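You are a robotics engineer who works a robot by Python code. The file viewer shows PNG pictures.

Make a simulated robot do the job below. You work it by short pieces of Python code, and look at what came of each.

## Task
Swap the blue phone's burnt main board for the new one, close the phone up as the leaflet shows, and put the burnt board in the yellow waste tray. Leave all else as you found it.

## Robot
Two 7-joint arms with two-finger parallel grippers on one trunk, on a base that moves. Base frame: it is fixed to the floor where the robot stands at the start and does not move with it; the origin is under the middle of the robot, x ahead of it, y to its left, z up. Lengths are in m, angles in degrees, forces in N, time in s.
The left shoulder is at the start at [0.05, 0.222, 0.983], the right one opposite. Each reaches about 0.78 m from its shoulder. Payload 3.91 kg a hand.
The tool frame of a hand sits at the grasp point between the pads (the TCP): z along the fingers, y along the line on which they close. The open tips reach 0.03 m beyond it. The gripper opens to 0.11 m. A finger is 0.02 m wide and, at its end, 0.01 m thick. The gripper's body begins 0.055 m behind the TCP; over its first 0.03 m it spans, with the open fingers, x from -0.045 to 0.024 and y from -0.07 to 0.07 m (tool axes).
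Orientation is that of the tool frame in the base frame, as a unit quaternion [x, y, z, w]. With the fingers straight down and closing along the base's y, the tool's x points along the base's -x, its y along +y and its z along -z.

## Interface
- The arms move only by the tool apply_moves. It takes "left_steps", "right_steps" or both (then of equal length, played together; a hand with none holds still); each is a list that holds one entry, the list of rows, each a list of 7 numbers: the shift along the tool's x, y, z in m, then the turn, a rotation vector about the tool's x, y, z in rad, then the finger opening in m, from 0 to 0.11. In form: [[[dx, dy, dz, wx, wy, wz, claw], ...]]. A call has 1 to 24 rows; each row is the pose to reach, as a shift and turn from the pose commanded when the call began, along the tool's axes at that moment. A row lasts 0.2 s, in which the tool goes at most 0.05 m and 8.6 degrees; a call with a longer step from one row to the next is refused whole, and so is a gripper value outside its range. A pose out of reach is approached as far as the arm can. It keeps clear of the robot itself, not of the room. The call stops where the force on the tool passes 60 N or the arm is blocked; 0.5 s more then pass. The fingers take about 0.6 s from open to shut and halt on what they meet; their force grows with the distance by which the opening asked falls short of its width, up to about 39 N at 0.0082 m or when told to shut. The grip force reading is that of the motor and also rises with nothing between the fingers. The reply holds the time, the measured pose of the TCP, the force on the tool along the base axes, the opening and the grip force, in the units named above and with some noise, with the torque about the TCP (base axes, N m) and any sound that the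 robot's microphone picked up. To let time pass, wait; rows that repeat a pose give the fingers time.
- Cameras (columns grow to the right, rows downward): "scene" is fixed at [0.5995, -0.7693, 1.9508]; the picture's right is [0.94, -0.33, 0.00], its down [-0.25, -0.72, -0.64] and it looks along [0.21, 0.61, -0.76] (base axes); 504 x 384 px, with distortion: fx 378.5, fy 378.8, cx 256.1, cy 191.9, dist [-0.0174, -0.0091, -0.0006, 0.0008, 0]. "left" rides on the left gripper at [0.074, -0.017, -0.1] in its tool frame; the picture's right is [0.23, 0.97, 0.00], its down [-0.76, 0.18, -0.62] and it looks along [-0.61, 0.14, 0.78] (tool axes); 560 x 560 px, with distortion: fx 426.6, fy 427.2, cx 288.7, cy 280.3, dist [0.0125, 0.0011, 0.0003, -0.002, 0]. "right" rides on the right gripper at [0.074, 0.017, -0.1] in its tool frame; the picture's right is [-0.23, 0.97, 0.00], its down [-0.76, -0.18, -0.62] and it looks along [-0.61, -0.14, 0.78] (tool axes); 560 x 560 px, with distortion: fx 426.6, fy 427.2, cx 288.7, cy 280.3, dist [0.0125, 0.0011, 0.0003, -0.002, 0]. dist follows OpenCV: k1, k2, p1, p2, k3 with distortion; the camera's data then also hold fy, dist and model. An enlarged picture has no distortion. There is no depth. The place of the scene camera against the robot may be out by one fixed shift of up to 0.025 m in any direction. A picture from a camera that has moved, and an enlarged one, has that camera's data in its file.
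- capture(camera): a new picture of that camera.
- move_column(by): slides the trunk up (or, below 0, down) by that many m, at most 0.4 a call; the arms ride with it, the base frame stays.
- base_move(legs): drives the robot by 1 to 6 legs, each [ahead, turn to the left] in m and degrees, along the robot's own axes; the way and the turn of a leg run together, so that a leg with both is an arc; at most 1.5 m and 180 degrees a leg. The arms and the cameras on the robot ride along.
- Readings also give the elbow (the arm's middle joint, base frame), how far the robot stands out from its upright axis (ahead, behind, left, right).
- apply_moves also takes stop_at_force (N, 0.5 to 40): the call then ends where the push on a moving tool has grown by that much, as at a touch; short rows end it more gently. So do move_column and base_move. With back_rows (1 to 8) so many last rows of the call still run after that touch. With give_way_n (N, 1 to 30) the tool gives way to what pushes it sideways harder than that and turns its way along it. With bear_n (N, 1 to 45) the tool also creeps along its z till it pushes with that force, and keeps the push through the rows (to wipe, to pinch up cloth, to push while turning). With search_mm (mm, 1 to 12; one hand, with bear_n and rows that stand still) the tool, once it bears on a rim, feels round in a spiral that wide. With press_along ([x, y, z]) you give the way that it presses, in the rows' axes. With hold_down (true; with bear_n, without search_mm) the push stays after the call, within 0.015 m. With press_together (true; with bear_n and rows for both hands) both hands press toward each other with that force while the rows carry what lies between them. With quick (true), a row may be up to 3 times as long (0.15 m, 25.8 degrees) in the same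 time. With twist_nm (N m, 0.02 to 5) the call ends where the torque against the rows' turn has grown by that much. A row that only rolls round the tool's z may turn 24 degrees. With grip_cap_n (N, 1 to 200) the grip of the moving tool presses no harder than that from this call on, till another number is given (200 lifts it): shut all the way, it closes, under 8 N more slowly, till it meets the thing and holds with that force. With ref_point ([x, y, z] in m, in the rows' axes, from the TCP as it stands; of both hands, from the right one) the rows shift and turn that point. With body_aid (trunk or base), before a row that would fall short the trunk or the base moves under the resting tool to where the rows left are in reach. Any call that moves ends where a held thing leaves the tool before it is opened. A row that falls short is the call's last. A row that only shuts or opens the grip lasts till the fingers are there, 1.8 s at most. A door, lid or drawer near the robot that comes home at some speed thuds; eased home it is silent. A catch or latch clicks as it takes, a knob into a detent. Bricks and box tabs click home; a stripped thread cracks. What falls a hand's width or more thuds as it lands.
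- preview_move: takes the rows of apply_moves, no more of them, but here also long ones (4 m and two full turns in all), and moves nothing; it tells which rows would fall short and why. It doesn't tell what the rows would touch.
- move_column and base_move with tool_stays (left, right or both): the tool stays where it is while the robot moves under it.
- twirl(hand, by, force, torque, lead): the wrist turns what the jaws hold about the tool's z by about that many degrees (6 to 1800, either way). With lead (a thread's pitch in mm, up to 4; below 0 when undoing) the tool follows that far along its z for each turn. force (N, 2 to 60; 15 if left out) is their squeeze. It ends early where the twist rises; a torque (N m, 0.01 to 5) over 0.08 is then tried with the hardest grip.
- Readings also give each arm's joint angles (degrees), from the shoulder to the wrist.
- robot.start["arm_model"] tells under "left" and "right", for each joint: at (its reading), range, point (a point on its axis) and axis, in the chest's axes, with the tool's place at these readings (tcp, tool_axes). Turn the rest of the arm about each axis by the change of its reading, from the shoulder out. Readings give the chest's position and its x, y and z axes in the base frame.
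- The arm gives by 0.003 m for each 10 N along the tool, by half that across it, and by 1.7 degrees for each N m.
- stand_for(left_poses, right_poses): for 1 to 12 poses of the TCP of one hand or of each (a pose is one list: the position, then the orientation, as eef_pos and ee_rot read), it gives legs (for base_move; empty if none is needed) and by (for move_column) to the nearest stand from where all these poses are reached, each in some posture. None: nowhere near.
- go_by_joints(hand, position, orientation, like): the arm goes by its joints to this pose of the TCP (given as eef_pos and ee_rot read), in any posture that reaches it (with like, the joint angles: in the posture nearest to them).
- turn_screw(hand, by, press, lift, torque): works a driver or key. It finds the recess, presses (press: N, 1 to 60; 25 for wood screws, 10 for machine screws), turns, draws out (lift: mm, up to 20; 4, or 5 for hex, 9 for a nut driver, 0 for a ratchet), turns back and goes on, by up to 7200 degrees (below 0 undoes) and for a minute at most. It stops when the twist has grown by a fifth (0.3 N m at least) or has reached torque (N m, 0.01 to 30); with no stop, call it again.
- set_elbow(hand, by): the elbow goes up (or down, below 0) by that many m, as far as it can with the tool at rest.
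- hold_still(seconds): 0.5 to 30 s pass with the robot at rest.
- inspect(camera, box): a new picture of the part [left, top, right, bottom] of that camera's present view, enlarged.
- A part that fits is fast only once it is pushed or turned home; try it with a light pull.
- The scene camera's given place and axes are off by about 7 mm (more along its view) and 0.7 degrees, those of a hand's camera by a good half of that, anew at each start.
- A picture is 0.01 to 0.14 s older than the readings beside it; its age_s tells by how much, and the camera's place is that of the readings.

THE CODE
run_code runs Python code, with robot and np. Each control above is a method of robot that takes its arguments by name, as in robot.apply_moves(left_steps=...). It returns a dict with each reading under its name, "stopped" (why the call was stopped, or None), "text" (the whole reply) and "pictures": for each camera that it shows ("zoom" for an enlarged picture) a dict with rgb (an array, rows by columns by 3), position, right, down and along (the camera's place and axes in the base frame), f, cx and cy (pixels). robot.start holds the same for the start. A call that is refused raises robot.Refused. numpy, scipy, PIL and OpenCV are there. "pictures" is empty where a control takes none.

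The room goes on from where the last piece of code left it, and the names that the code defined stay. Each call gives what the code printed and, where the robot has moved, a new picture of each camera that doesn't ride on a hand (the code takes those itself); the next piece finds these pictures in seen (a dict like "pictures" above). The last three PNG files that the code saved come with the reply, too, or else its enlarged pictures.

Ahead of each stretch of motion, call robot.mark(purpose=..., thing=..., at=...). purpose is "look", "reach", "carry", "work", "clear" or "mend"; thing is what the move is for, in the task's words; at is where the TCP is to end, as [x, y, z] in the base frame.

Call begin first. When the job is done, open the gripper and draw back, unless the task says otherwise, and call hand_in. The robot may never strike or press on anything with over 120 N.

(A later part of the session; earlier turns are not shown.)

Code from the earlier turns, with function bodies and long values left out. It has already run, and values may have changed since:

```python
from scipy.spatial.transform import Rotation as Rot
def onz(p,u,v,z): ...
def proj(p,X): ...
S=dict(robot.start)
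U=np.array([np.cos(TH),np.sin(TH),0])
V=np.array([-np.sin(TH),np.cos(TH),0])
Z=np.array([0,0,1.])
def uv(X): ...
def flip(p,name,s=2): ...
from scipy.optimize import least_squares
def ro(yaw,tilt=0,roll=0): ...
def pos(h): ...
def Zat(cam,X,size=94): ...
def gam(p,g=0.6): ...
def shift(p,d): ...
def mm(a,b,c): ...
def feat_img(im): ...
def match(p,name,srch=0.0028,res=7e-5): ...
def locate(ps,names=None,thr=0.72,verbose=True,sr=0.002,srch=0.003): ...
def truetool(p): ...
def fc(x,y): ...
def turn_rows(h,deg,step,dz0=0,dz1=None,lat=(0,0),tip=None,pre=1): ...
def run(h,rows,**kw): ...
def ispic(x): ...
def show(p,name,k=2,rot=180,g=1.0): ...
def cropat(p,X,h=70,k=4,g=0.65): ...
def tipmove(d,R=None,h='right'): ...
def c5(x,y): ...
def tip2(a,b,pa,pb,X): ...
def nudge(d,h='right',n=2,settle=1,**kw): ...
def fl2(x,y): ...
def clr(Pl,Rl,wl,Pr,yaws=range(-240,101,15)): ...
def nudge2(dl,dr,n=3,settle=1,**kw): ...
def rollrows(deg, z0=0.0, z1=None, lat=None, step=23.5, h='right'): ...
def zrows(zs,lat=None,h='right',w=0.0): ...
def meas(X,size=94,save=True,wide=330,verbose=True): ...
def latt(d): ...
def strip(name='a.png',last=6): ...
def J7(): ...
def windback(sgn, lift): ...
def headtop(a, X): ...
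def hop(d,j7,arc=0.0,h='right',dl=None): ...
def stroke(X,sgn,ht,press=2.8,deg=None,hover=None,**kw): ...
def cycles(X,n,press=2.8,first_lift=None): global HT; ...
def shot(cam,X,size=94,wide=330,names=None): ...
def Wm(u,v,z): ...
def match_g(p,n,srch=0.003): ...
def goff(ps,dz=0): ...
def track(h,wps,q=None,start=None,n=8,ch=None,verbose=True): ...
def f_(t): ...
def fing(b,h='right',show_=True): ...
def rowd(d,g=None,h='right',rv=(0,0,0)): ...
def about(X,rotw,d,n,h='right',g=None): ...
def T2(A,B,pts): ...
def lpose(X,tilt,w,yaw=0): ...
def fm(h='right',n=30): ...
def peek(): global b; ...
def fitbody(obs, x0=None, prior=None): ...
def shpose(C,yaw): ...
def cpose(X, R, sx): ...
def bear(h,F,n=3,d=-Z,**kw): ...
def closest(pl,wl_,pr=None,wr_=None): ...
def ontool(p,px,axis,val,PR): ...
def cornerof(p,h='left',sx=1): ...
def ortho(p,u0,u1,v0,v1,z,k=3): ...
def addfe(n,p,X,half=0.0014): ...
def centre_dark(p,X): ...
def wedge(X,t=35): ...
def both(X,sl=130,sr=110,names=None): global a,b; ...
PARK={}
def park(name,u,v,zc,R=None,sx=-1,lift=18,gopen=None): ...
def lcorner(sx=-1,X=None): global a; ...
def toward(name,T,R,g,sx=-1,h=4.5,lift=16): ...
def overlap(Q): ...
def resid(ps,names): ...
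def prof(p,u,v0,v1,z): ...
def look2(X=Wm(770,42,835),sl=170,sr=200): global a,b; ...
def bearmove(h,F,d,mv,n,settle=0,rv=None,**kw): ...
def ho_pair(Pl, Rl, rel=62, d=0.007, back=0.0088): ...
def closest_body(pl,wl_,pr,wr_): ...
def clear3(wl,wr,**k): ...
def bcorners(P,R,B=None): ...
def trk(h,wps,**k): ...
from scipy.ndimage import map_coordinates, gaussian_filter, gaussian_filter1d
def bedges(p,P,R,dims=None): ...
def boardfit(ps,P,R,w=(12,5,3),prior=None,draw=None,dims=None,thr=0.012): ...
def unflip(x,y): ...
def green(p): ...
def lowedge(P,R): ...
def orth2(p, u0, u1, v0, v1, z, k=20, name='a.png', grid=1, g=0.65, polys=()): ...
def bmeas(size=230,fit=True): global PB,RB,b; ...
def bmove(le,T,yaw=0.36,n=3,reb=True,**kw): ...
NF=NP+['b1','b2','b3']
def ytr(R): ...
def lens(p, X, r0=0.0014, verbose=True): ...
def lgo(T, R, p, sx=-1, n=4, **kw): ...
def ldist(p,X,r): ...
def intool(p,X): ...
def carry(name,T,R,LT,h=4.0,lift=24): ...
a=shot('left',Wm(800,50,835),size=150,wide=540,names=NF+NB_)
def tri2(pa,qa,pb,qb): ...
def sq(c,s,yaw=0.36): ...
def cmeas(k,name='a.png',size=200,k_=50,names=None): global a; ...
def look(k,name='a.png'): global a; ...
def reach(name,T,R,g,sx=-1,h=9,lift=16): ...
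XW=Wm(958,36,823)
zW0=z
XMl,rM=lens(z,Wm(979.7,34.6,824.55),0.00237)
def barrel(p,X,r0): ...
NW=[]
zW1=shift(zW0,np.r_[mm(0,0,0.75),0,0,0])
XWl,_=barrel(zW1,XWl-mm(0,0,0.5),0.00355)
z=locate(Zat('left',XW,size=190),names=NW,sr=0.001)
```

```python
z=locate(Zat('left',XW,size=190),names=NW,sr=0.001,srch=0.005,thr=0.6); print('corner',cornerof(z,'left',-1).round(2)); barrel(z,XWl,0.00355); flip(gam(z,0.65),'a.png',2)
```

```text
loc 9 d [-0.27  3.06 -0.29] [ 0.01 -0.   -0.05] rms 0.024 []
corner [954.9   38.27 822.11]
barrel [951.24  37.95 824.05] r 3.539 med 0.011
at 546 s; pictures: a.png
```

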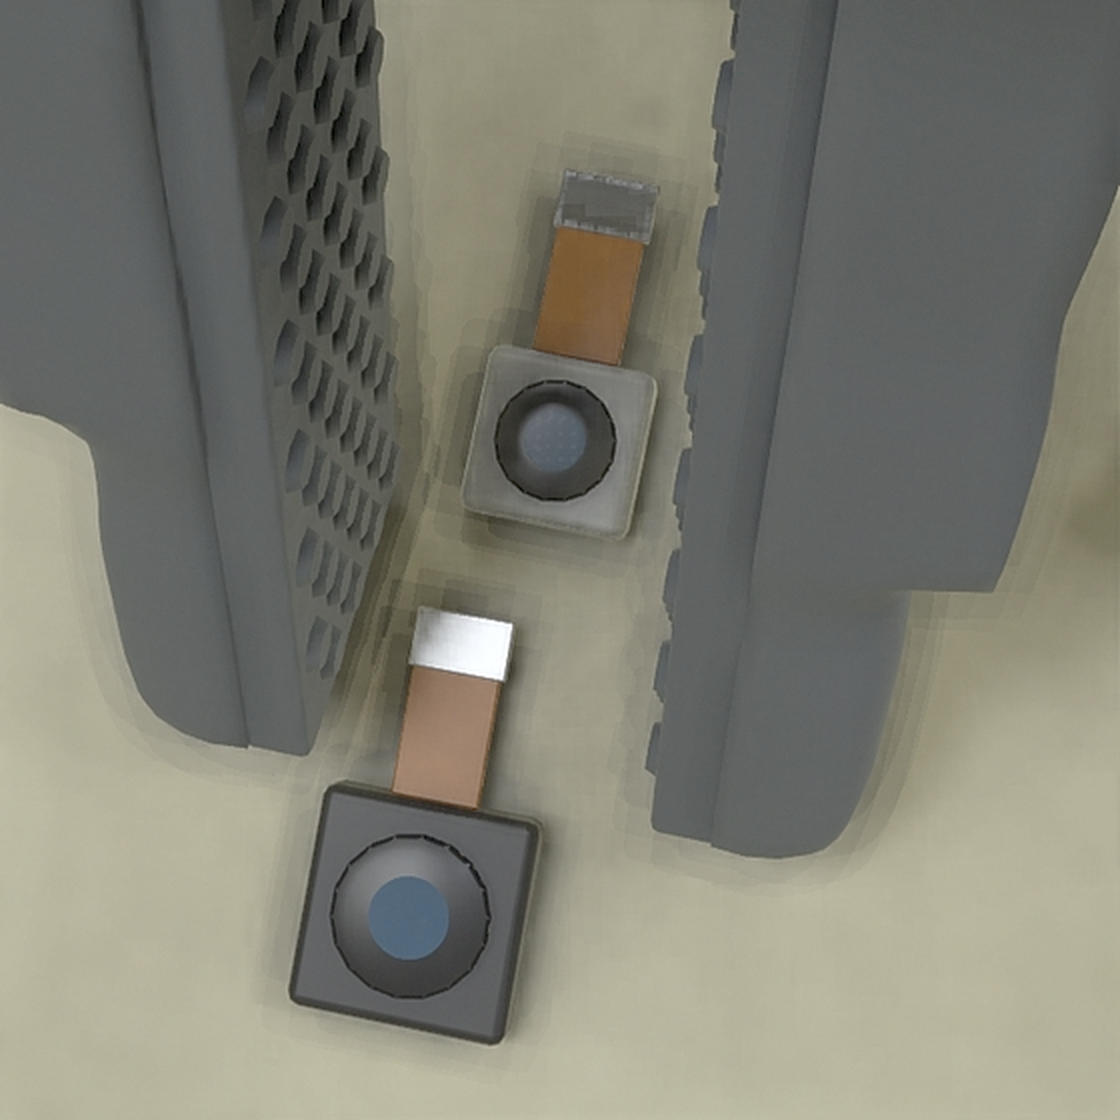

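```python
rows=[rowd(mm(0.8,-0.2,0),g,'left') for g in (0.015,0.012,0.010,0.0085,0.0072,0.0072,0.0072)]
run('left',rows)
z=locate(Zat('left',XW,size=190),names=NW[2:],sr=0.001,srch=0.005,thr=0.6); print('corner',cornerof(z,'left',-1).round(2)); X_,_=barrel(z,XWl,0.00355); flip(gam(z,0.65),'a.png',2)
```

```text
left t 547.6 uvz [0.9473 0.0363 0.8524] err [-0.7 -2.   2.5] ytr [-181.29  -33.14    0.3 ] F [ 0.5  0.6 -0.1] w 0.0087 ff 24.4 J [  79    9  -85   63   69  -56 -161] stop None
  > left_mean force: [0.02, -0.15, 0.05]
  > right_mean force: [0.06, 0.01, 0.14]
  M [0.01, -0.03, 0.02]
loc 7 d [ 0.42  1.27 -0.37] [0.01 0.   0.02] rms 0.148 ['w2']
corner [955.74  37.26 822.03]
barrel [950.93  37.23 824.05] r 3.517 med 0.03
at 548 s; pictures: scene, a.png
```

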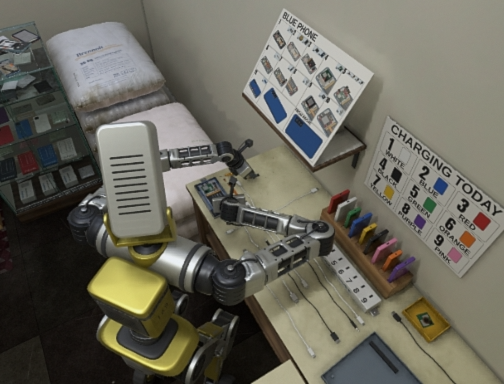

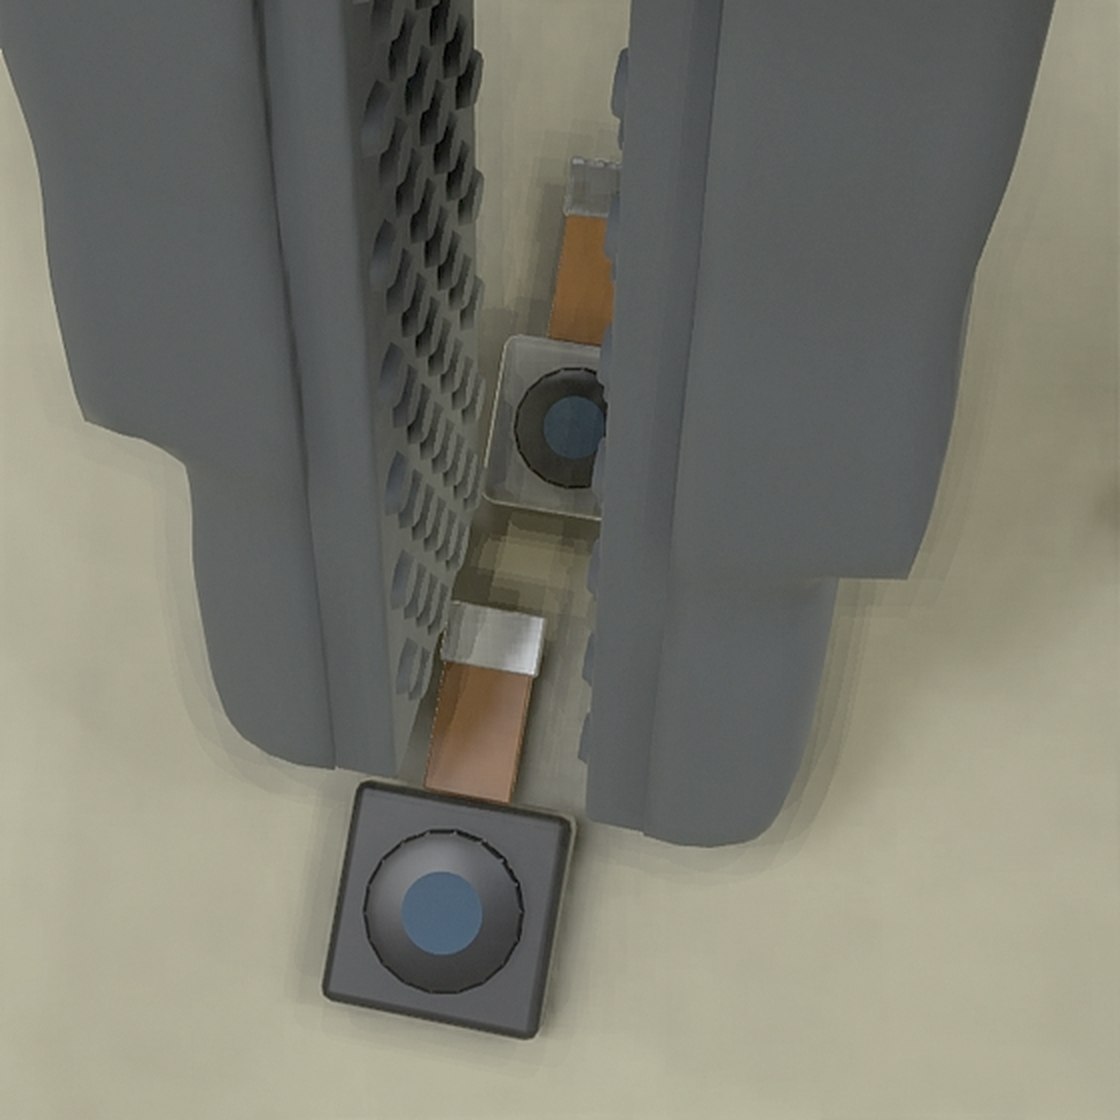

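```python
z2=Zat('left',Wm(946,37,823),size=110)
X2,_=barrel(z2,onz(z2,*proj(z2,X_),0.82405)+mm(0,-1.2,0),0.00355)
x=uv(X2)*1000
orth2(z2,x[0]-18,x[0]+8,x[1]-8,x[1]+5,823.0,k=45,name='a.png',polys=[(sq(x,9.9,0),'cyan'),([(x[0]-17,x[1]-2.6),(x[0]-5,x[1]-2.6)],'red')])
print(ytr(truetool(z2)[1]),cornerof(z2,'left',-1),S['left_finger_force'])
```

```text
barrel [950.49  35.89 824.05] r 3.543 med 0.034
[-181.3  -33.1    0.3] [955.3172  35.9734 822.4003] 24.4
at 548 s; pictures: a.png
```

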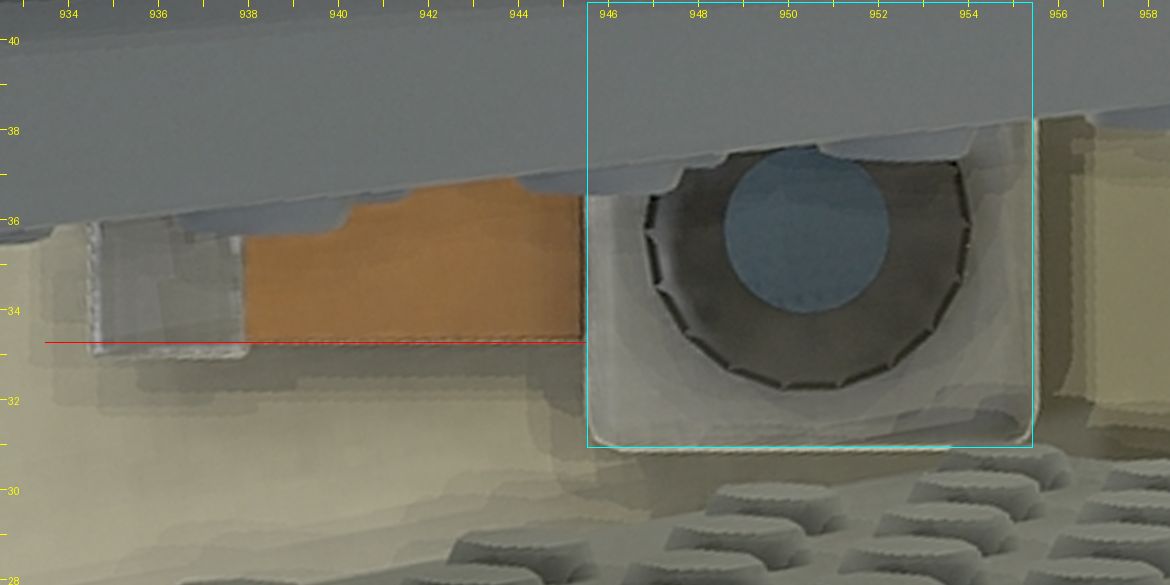

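```python
P_,R_=truetool(z2); RG=Rot.from_rotvec(np.radians(0.05)*Z)*R_
Xt=X2.copy(); Xt[2]=(cornerof(z2,'left',-1)[2]+2.0)/1000; LT=intool(z2,Xt); print(LT*1000)
Q=Rot.from_rotvec(np.radians(3)*V+np.radians(-5)*U); RW=Q*RG
top=Wm(801.6-0.6,56.0-0.6,832.3)+Q.apply(mm(0,0,5.05))
carry('white camera',uv(top)*1000,RW,LT,h=7)
xb=cmeas('W')
b=shot('right',Wm(790,50,836),size=94,wide=300,names=NF); flip(gam(b[0],0.65),'b.png',2); flip(gam(a[0],0.65),'c.png',2)
```

```text
[-12.5962   0.2049  25.2166]
8 every row is in reach
left t 549.7 uvz [0.8001 0.0585 0.8711] err [ 0.6 -0.2 -1.2] ytr [-180.84  -30.17    4.87] F [0.1 0.5 0. ] w 0.0087 ff 24.8 J [  80   38  -84  102   72  -62 -150] stop None
Traceback (most recent call last):
  File "code150", line 9, in shot
    return locate([zz(size),zz(wide)],names=names or NG)
  File "code85", line 31, in locate
    m=match(q,n,srch if it==0 else 0.0007)
  File "code85", line 19, in match
    I=feat_img(patch(p,X,half+srch,res)); R=cv2.matchTemplate(I,T,cv2.TM_CCOEFF_NORMED); _,sc,_,(x,y)=cv2.minMaxLoc(R)
               ~~~~~^^^^^^^^^^^^^^^^^^^
  File "code85", line 4, in patch
    c=uv(X); im=top(p,c[2],[c[0]-half,c[0]+half+1e-9],[c[1]-half,c[1]+half+1e-9],res); return im
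                ~~~^^^^^^^^^^^^^^^^^^^^^^^^^^^^^^^^^^^^^^^^^^^^^^^^^^^^^^^^^^^^^^^^^^
TypeError: 'numpy.ndarray' object is not callable
at 550 s; pictures: scene, 2253_zoom.png, 2254_zoom.png
```

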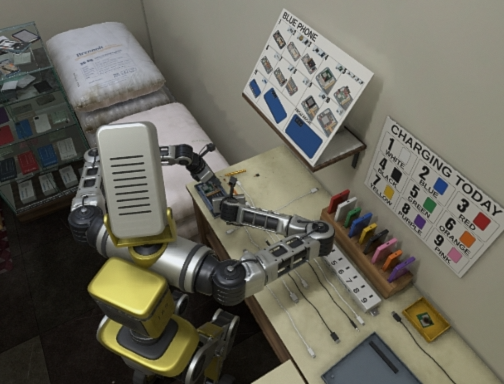

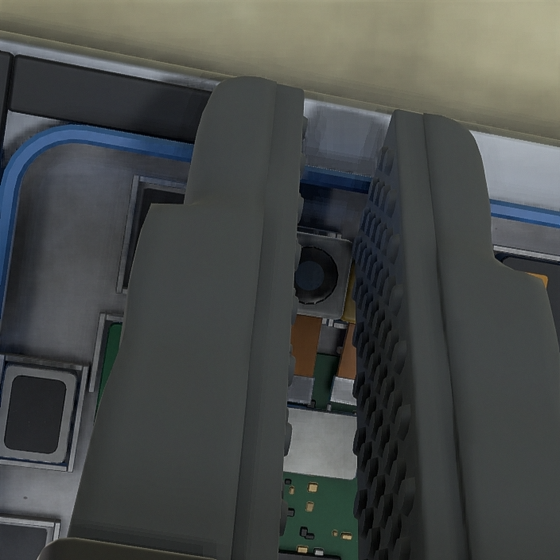

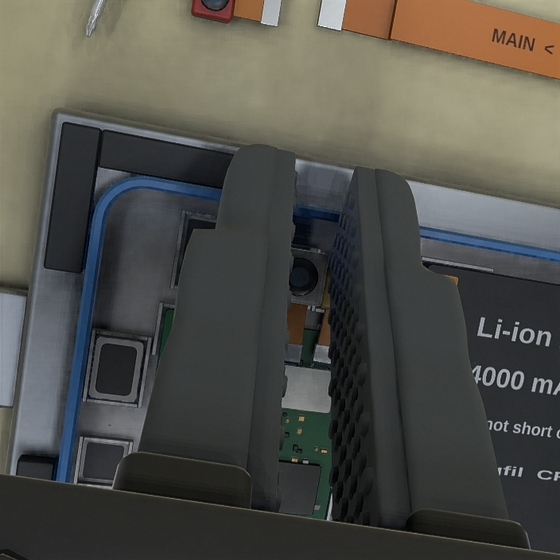

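```python
import linecache,ast
def restore(name):
    found=None
    for k,v in sorted(((k,v) for k,v in linecache.cache.items() if k.startswith('code') and k[4:].isdigit()),key=lambda t:int(t[0][4:])):
        try: src=''.join(v[2]); tr=ast.parse(src)
        except Exception: continue
        for n in tr.body:
            if isinstance(n,ast.FunctionDef) and n.name==name: found=(k,ast.get_source_segment(src,n))
    print(found); exec(found[1],globals())
restore('top')
xb=cmeas('W')
b=shot('right',Wm(790,50,836),size=94,wide=300,names=NF); flip(gam(b[0],0.65),'b.png',2); flip(gam(a[0],0.65),'c.png',2)
```

```text
('code10', "def top(p,z,ur,vr,res,name=None,grid=None,gain=1.0):\n    us=np.arange(ur[1],ur[0],-res); vs=np.arange(vr[1],vr[0],-res)\n    UU,VV=np.meshgrid(us,vs,indexing='ij')\n    P=UU.ravel()[:,None]*U+VV.ravel()[:,None]*V+z*Z\n    c=(P-p['position'])@Rc(p).T\n    x=c[:,0]/c[:,2];y=c[:,1]/c[:,2];k=D_of(p);r2=x*x+y*y\n    rad=1+k[0]*r2+k[1]*r2*r2\n    xd=x*rad+2*k[2]*x*y+k[3]*(r2+2*x*x); yd=y*rad+k[2]*(r2+2*y*y)+2*k[3]*x*y\n    K=K_of(p); mu=(K[0,0]*xd+K[0,2]); mv=(K[1,1]*yd+K[1,2]); bad=(c[:,2]<=0)|(r2>2); mu[bad]=-10\n    im=cv2.remap(p['rgb'],mu.reshape(UU.shape).astype(np.float32),mv.reshape(UU.shape).astype(np.float32),cv2.INTER_CUBIC)\n    if gain!=1: im=np.clip(255*(im/255.)**(1/gain),0,255).astype(np.uint8)\n    im=np.ascontiguousarray(im)\n    if grid:\n        for g in np.arange(np.ceil(ur[0]/grid),ur[1]/grid)*grid:\n            y=int(round((ur[1]-g)/res)); cv2.line(im,(0,y),(12,y),(255,0,0),1); cv2.putText(im,'%.3f'%g,(14,y+4),0,0.4,(255,0,0),1)\n        for g in np.arange(np.ceil(vr[0]/grid),vr[1]/grid)*grid:\n            x=int(round((vr[1]-g)/res)); cv2.line(im,(x,0),(x,12),(255,0,0),1); cv2.putText(im,'%.3f'%g,(x-20,24),0,0.4,(255,0,0),1)\n    if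 name: Image.fromarray(im).save(name)\n    return im")
loc 10 d [ 0.5  -0.82  0.16] [-0.02 -0.02  0.01] rms 0.024 []
top [802.45  54.98 843.25] base off [ 0.59 -1.42] base z 838.22 corners z(+-,++,-+,--) [838.35 837.56 838.09 838.88] ytr [-180.8  -30.2    4.9]
loc 5 d [ 0.01 -0.77  0.95] [0.02 0.04 0.2 ] rms 0.101 ['p3']
at 550 s; pictures: a.png, b.png, c.png
```

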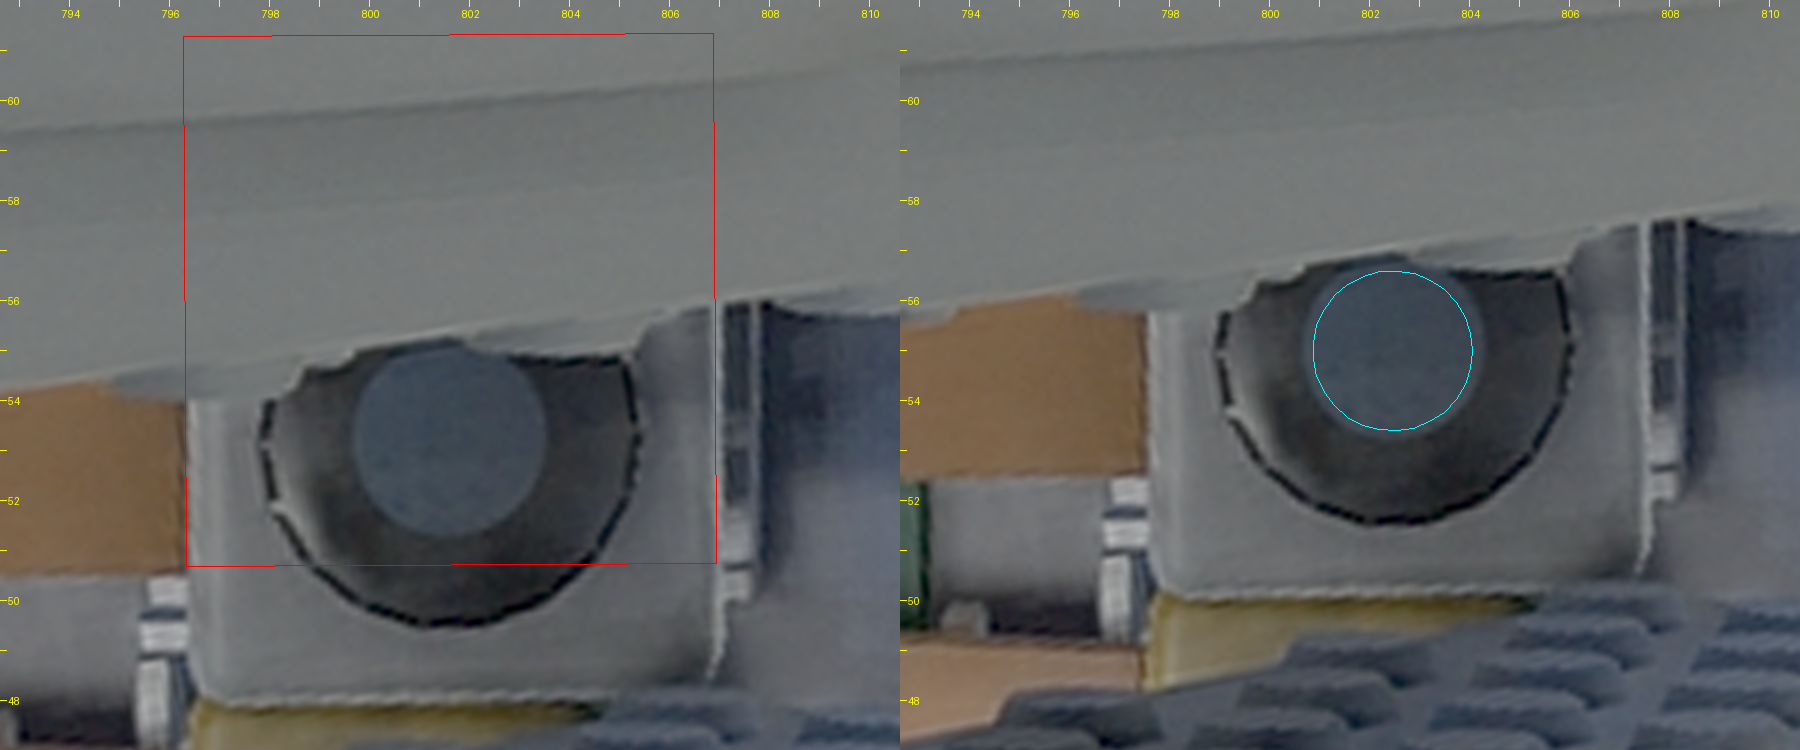

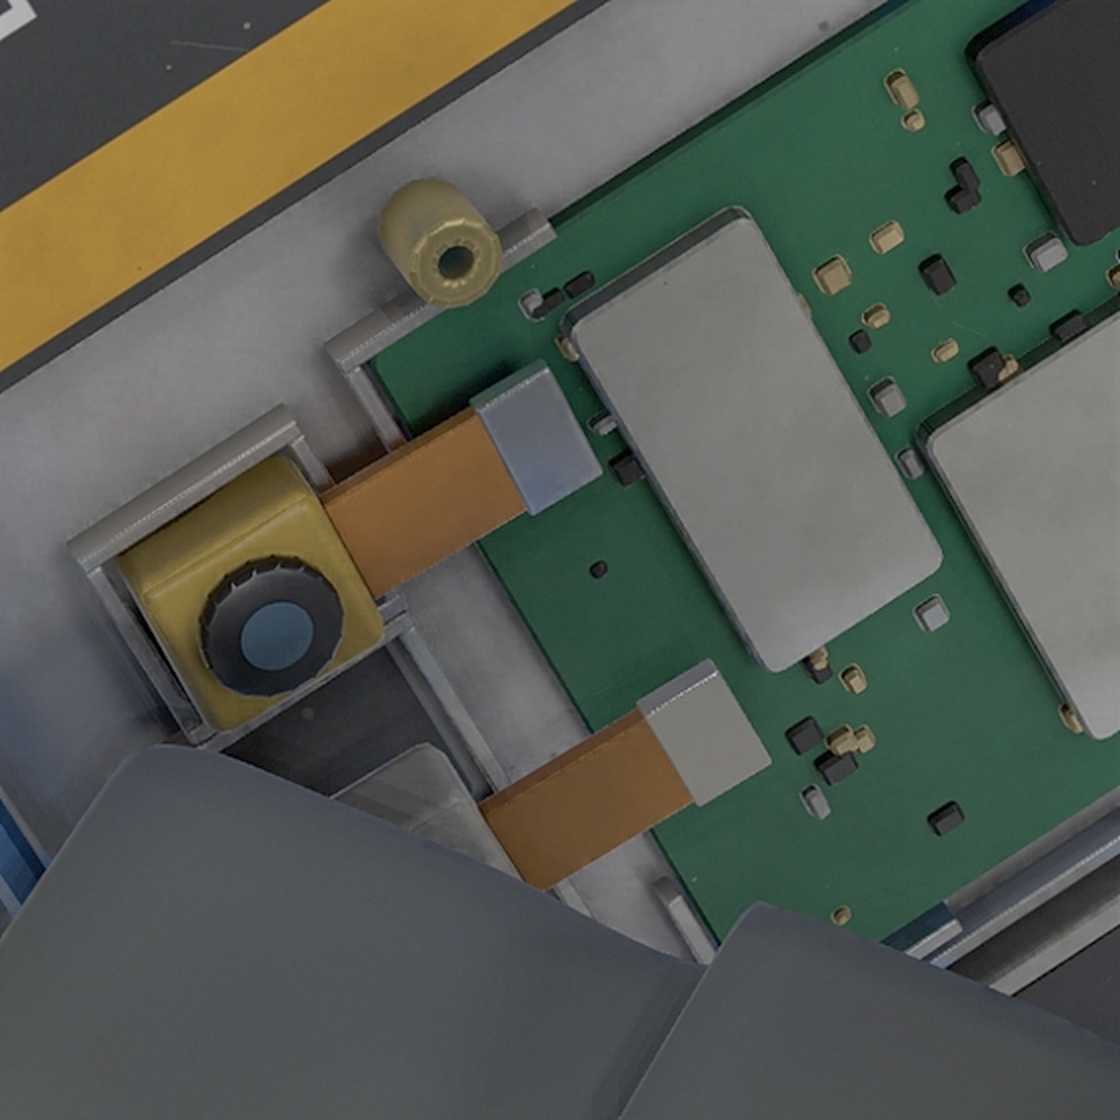

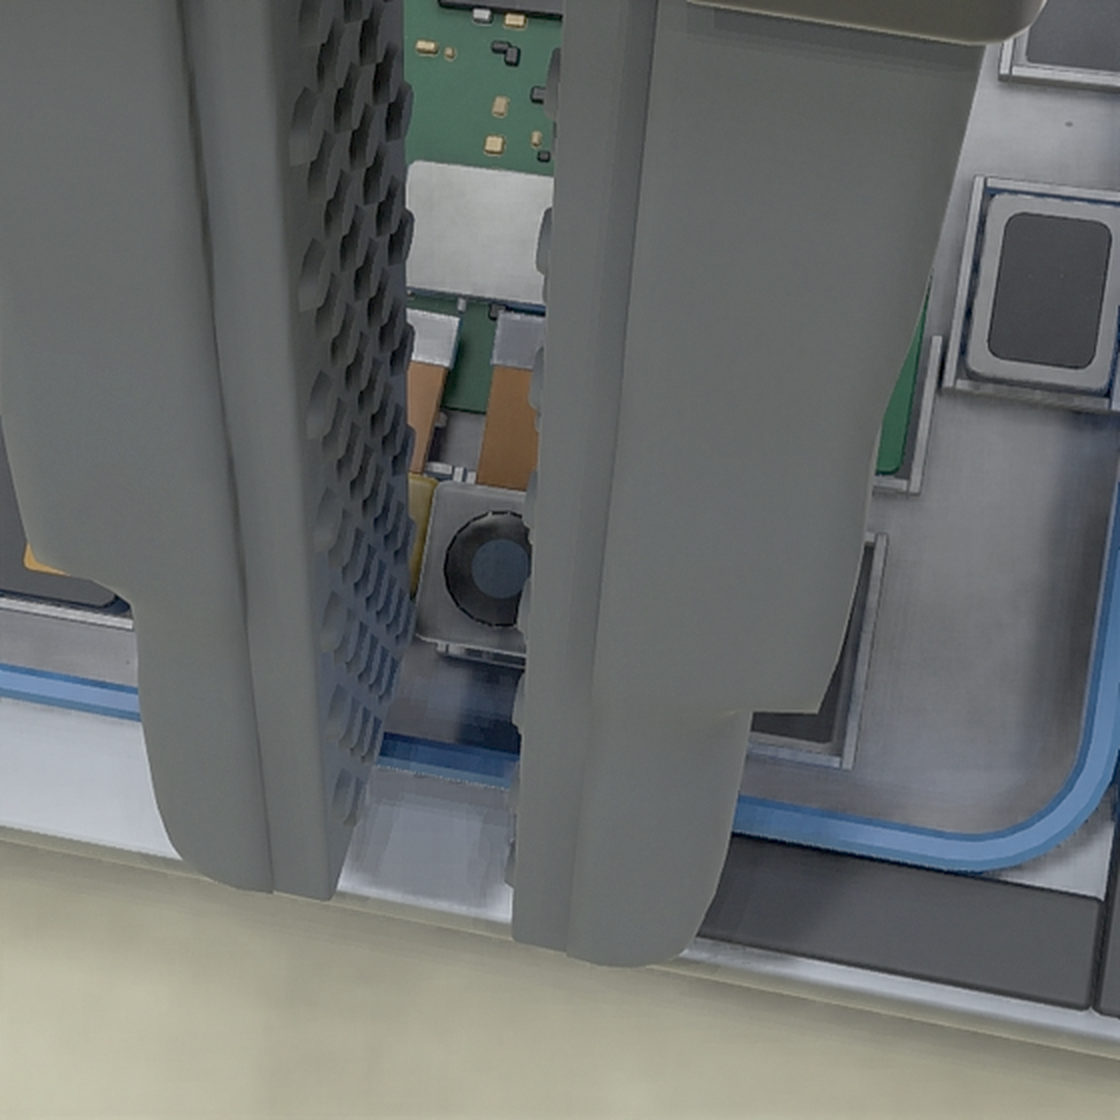

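```python
tri2(a[0],(498,313),b[0],(716,674)); tri2(a[0],(490,366),b[0],(648,715))
tri2(a[0],(460,319),b[0],(602,476)); tri2(a[0],(451,369),b[0],(531,513))
tri2(a[0],(477,484),b[0],(485,811))
print(cornerof(a[0],'left',-1))
```

```text
tri [786.83  52.06 843.84] res px [ 0.1 -0.4] [-0.6  0.2]
tri [790.07  52.13 843.6 ] res px [-0.1  0.5] [ 0.8 -0.3]
tri [786.02  47.95 836.04] res px [ 0.1 -0.5] [-0.8  0.3]
tri [789.31  47.89 835.67] res px [ 0.  -0.2] [-0.3  0.1]
tri [797.46  52.51 842.79] res px [-0.   0.1] [ 0.2 -0.1]
[807.173   54.9255 840.9944]
at 550 s; pictures: none, as the robot has not moved
```

```python
def lt_up(dz):
    global LT
    c=np.array([0.074,-0.017,-0.1]); v=c-LT; LT=LT+v/np.linalg.norm(v)*dz*1e-3
lt_up(0.8)
nudge(mm(-1.2,0.7,-4.0),'left',n=3,settle=1)
xb=cmeas('W')
```

```text
left t 550.5 uvz [0.7987 0.0607 0.8686] err [0.4 1.3 0.3] ytr [-180.89  -30.11    4.94] F [-0.3  0.1 -0.2] w 0.0087 ff 24.3 J [  79   38  -84  102   72  -62 -150] stop None
  M [0.03, -0.03, 0.0]
loc 8 d [-0.01 -1.73 -0.18] [-0.03 -0.    0.06] rms 0.017 []
top [800.51  56.35 841.21] base off [-1.36 -0.05] base z 836.18 corners z(+-,++,-+,--) [836.31 835.51 836.05 836.85] ytr [-180.8  -30.1    5. ]
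at 551 s; pictures: scene, a.png
```

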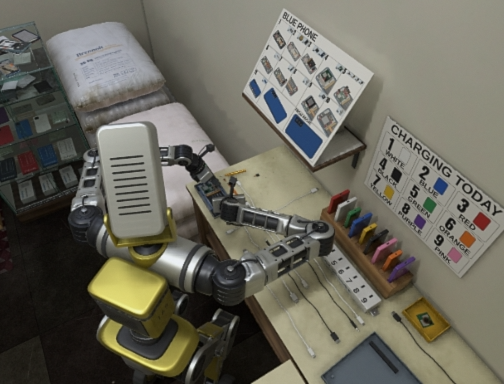

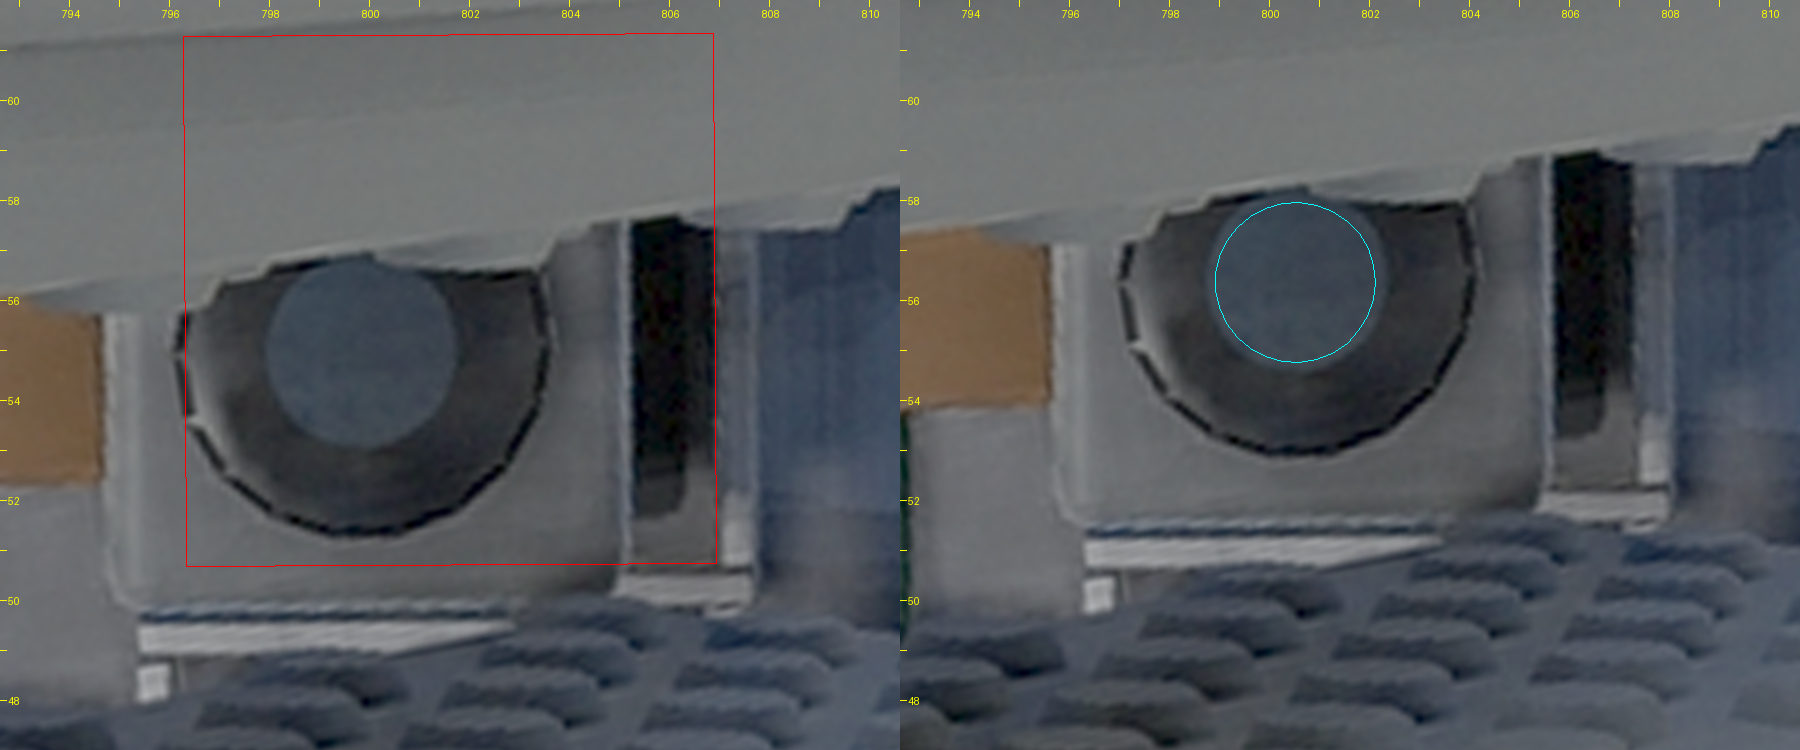

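```python
rows=[rowd(mm(*d),None,'left') for d in [(0.7,-0.2,-0.8),(0.9,-0.3,-1.8),(0.9,-0.3,-1.8)]]
run('left',rows)
xb=cmeas('W')
```

```text
left t 551.2 uvz [0.7992 0.0588 0.8667] err [-0.  -0.4  0.2] ytr [-180.9   -30.15    4.98] F [ 0.3 -0.1  0.2] w 0.0087 ff 24.2 J [  79   38  -85  102   71  -61 -150] stop None
  M [0.0, -0.03, -0.02]
loc 8 d [ 0.34 -0.37 -0.27] [-0.01 -0.01  0.04] rms 0.017 []
top [801.36  55.84 839.2 ] base off [-0.51 -0.57] base z 834.18 corners z(+-,++,-+,--) [834.31 833.51 834.04 834.85] ytr [-180.9  -30.2    5. ]
at 551 s; pictures: scene, a.png
```

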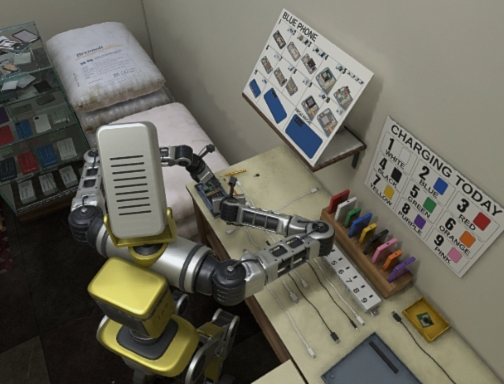

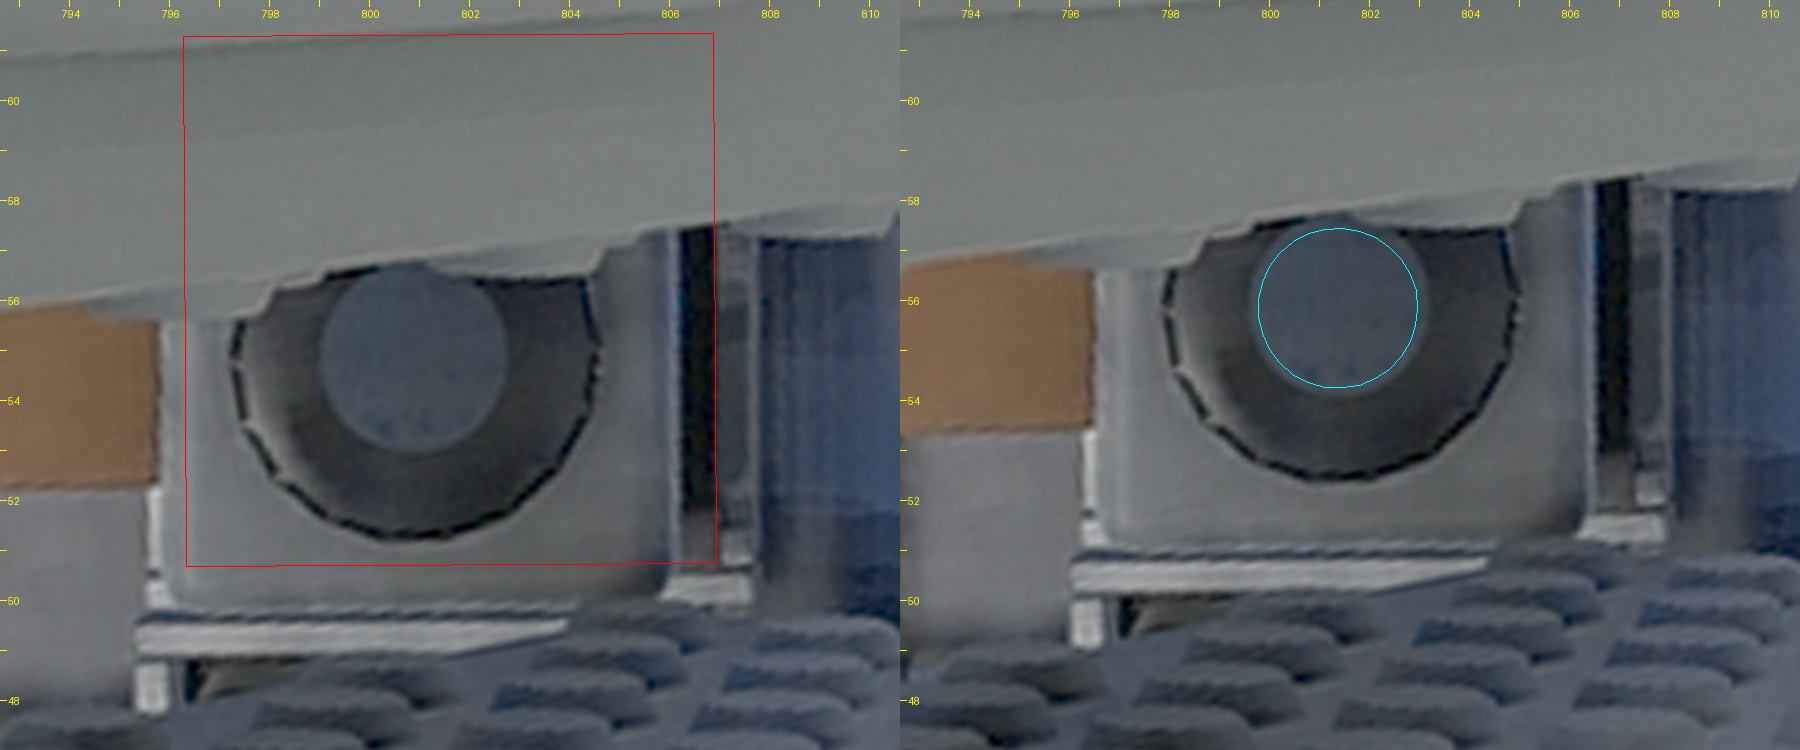

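```python
rows=[rowd(mm(*d),None,'left') for d in [(0.3,0.3,-0.3),(0.6,0.6,-0.7),(0.7,0.7,-1.2),(0.7,0.7,-1.2)]]
run('left',rows)
xb=cmeas('W')
b=shot('right',Wm(790,50,836),size=94,wide=300,names=NF); flip(gam(b[0],0.65),'b.png',2)
```

```text
left t 552.1 uvz [0.7991 0.0596 0.8655] err [-0.8 -0.2  0.2] ytr [-180.78  -30.06    4.9 ] F [-2.7 -1.1  1.6] w 0.0087 ff 23.4 J [  79   38  -85  102   72  -61 -150] stop None
  M [-0.03, 0.06, 0.04]
loc 8 d [ 0.9  -0.82  0.46] [-0.02 -0.01 -0.  ] rms 0.018 []
top [801.82  56.24 838.73] base off [-0.06 -0.16] base z 833.71 corners z(+-,++,-+,--) [833.83 833.03 833.58 834.38] ytr [-180.8  -30.1    4.9]
loc 4 d [ 0.   -0.94  0.83] [ 0.05 -0.03  0.2 ] rms 0.039 []
at 552 s; pictures: scene, a.png, b.png
```

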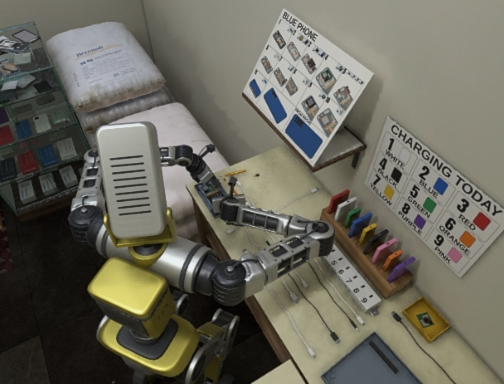

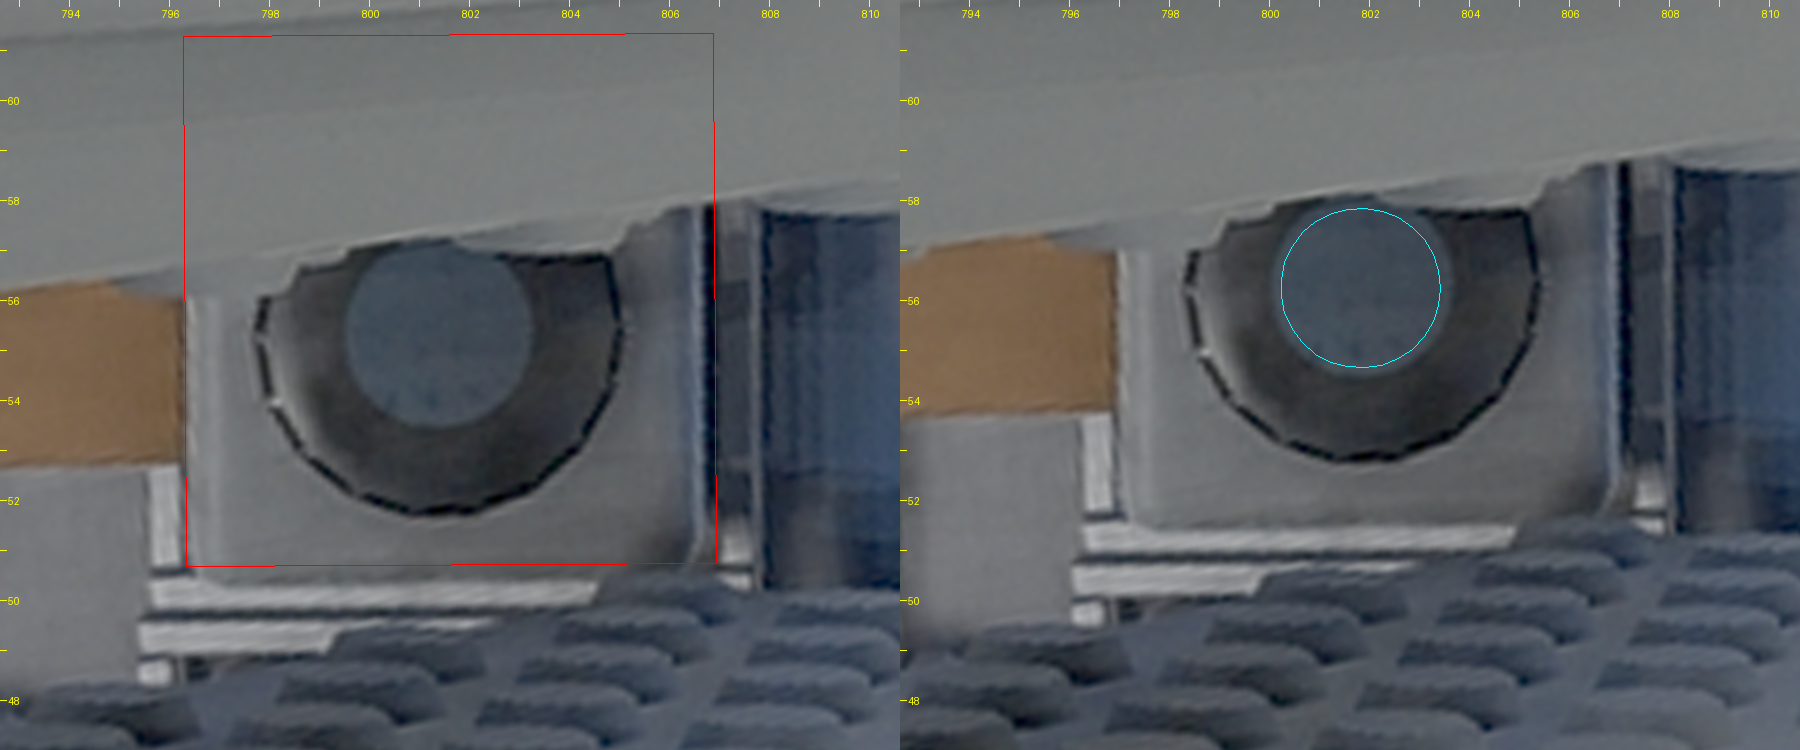

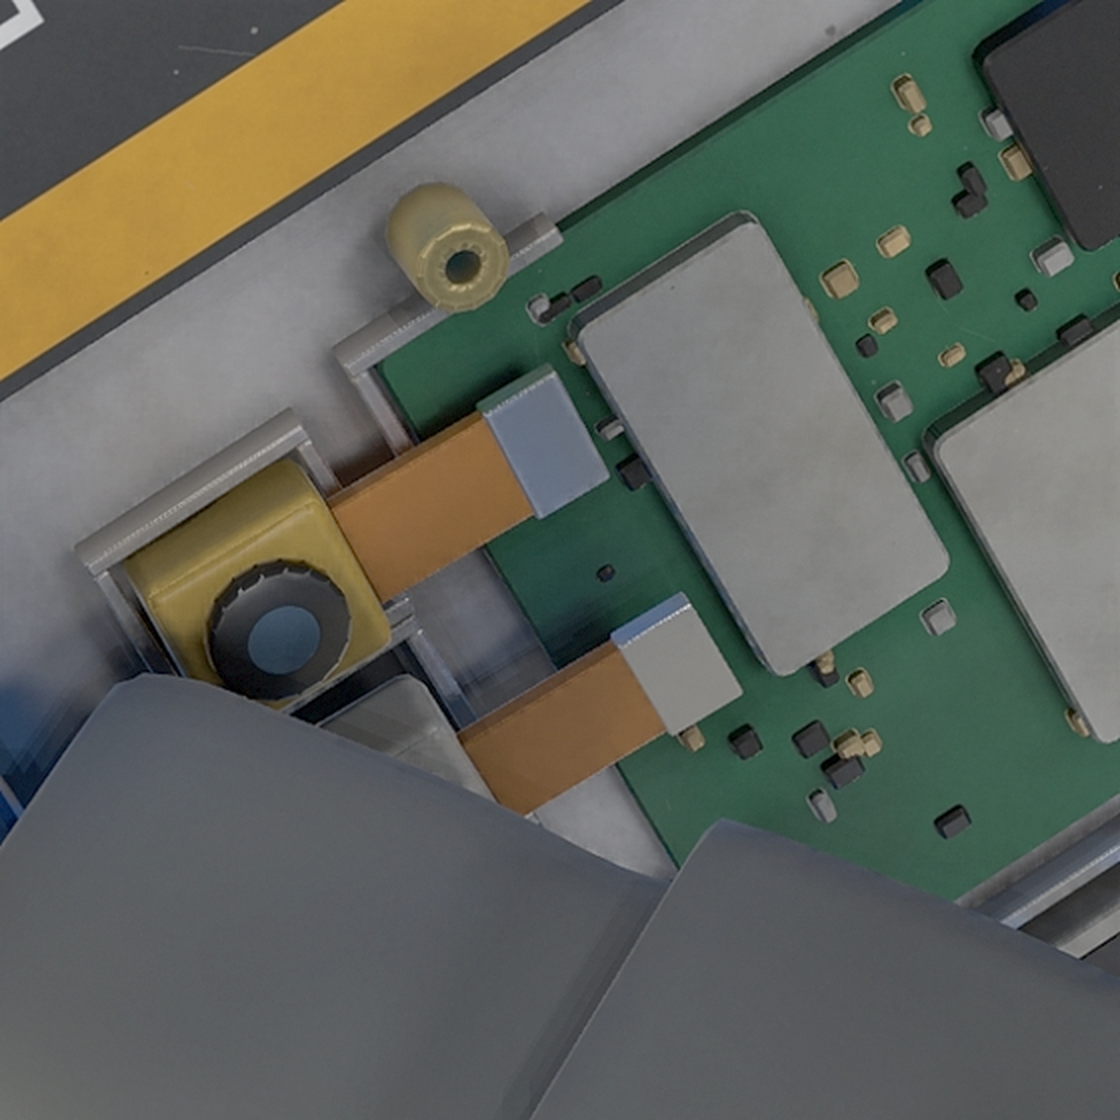

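```python
robot.mark(purpose='clear',thing='white camera',at=[float(x) for x in pos('left')+mm(0,0,6)])
rows=[rowd(mm(0,0,0),0.0105,'left'),rowd(mm(-0.1,0,0.2),0.0135,'left'),rowd(mm(-0.2,-0.1,1.0),0.0145,'left'),rowd(mm(-1,-0.3,4),0.0145,'left'),rowd(mm(-3,-0.3,5.5),0.0145,'left')]
run('left',rows)
look('W')
b=shot('right',Wm(790,50,836),size=94,wide=300,names=NF); flip(gam(b[0],0.65),'b.png',2)
```

```text
left t 553.7 uvz [0.7983 0.0599 0.8701] err [ 1.4  0.4 -0.7] ytr [-180.83  -30.42    5.26] F [0.2 0.4 0.6] w 0.0147 ff 0.0 J [  79   39  -84  103   72  -61 -150] stop None
  M [0.01, 0.0, 0.0]
loc 2 d [-0.34 -1.3   0.05] [-0.03  0.    0.  ] rms 0.013 []
corner [804.52  55.69 839.95]
loc 5 d [ 0.07 -1.57  1.06] [0.01 0.04 0.17] rms 0.104 ['p3']
at 554 s; pictures: scene, a.png, b.png
```

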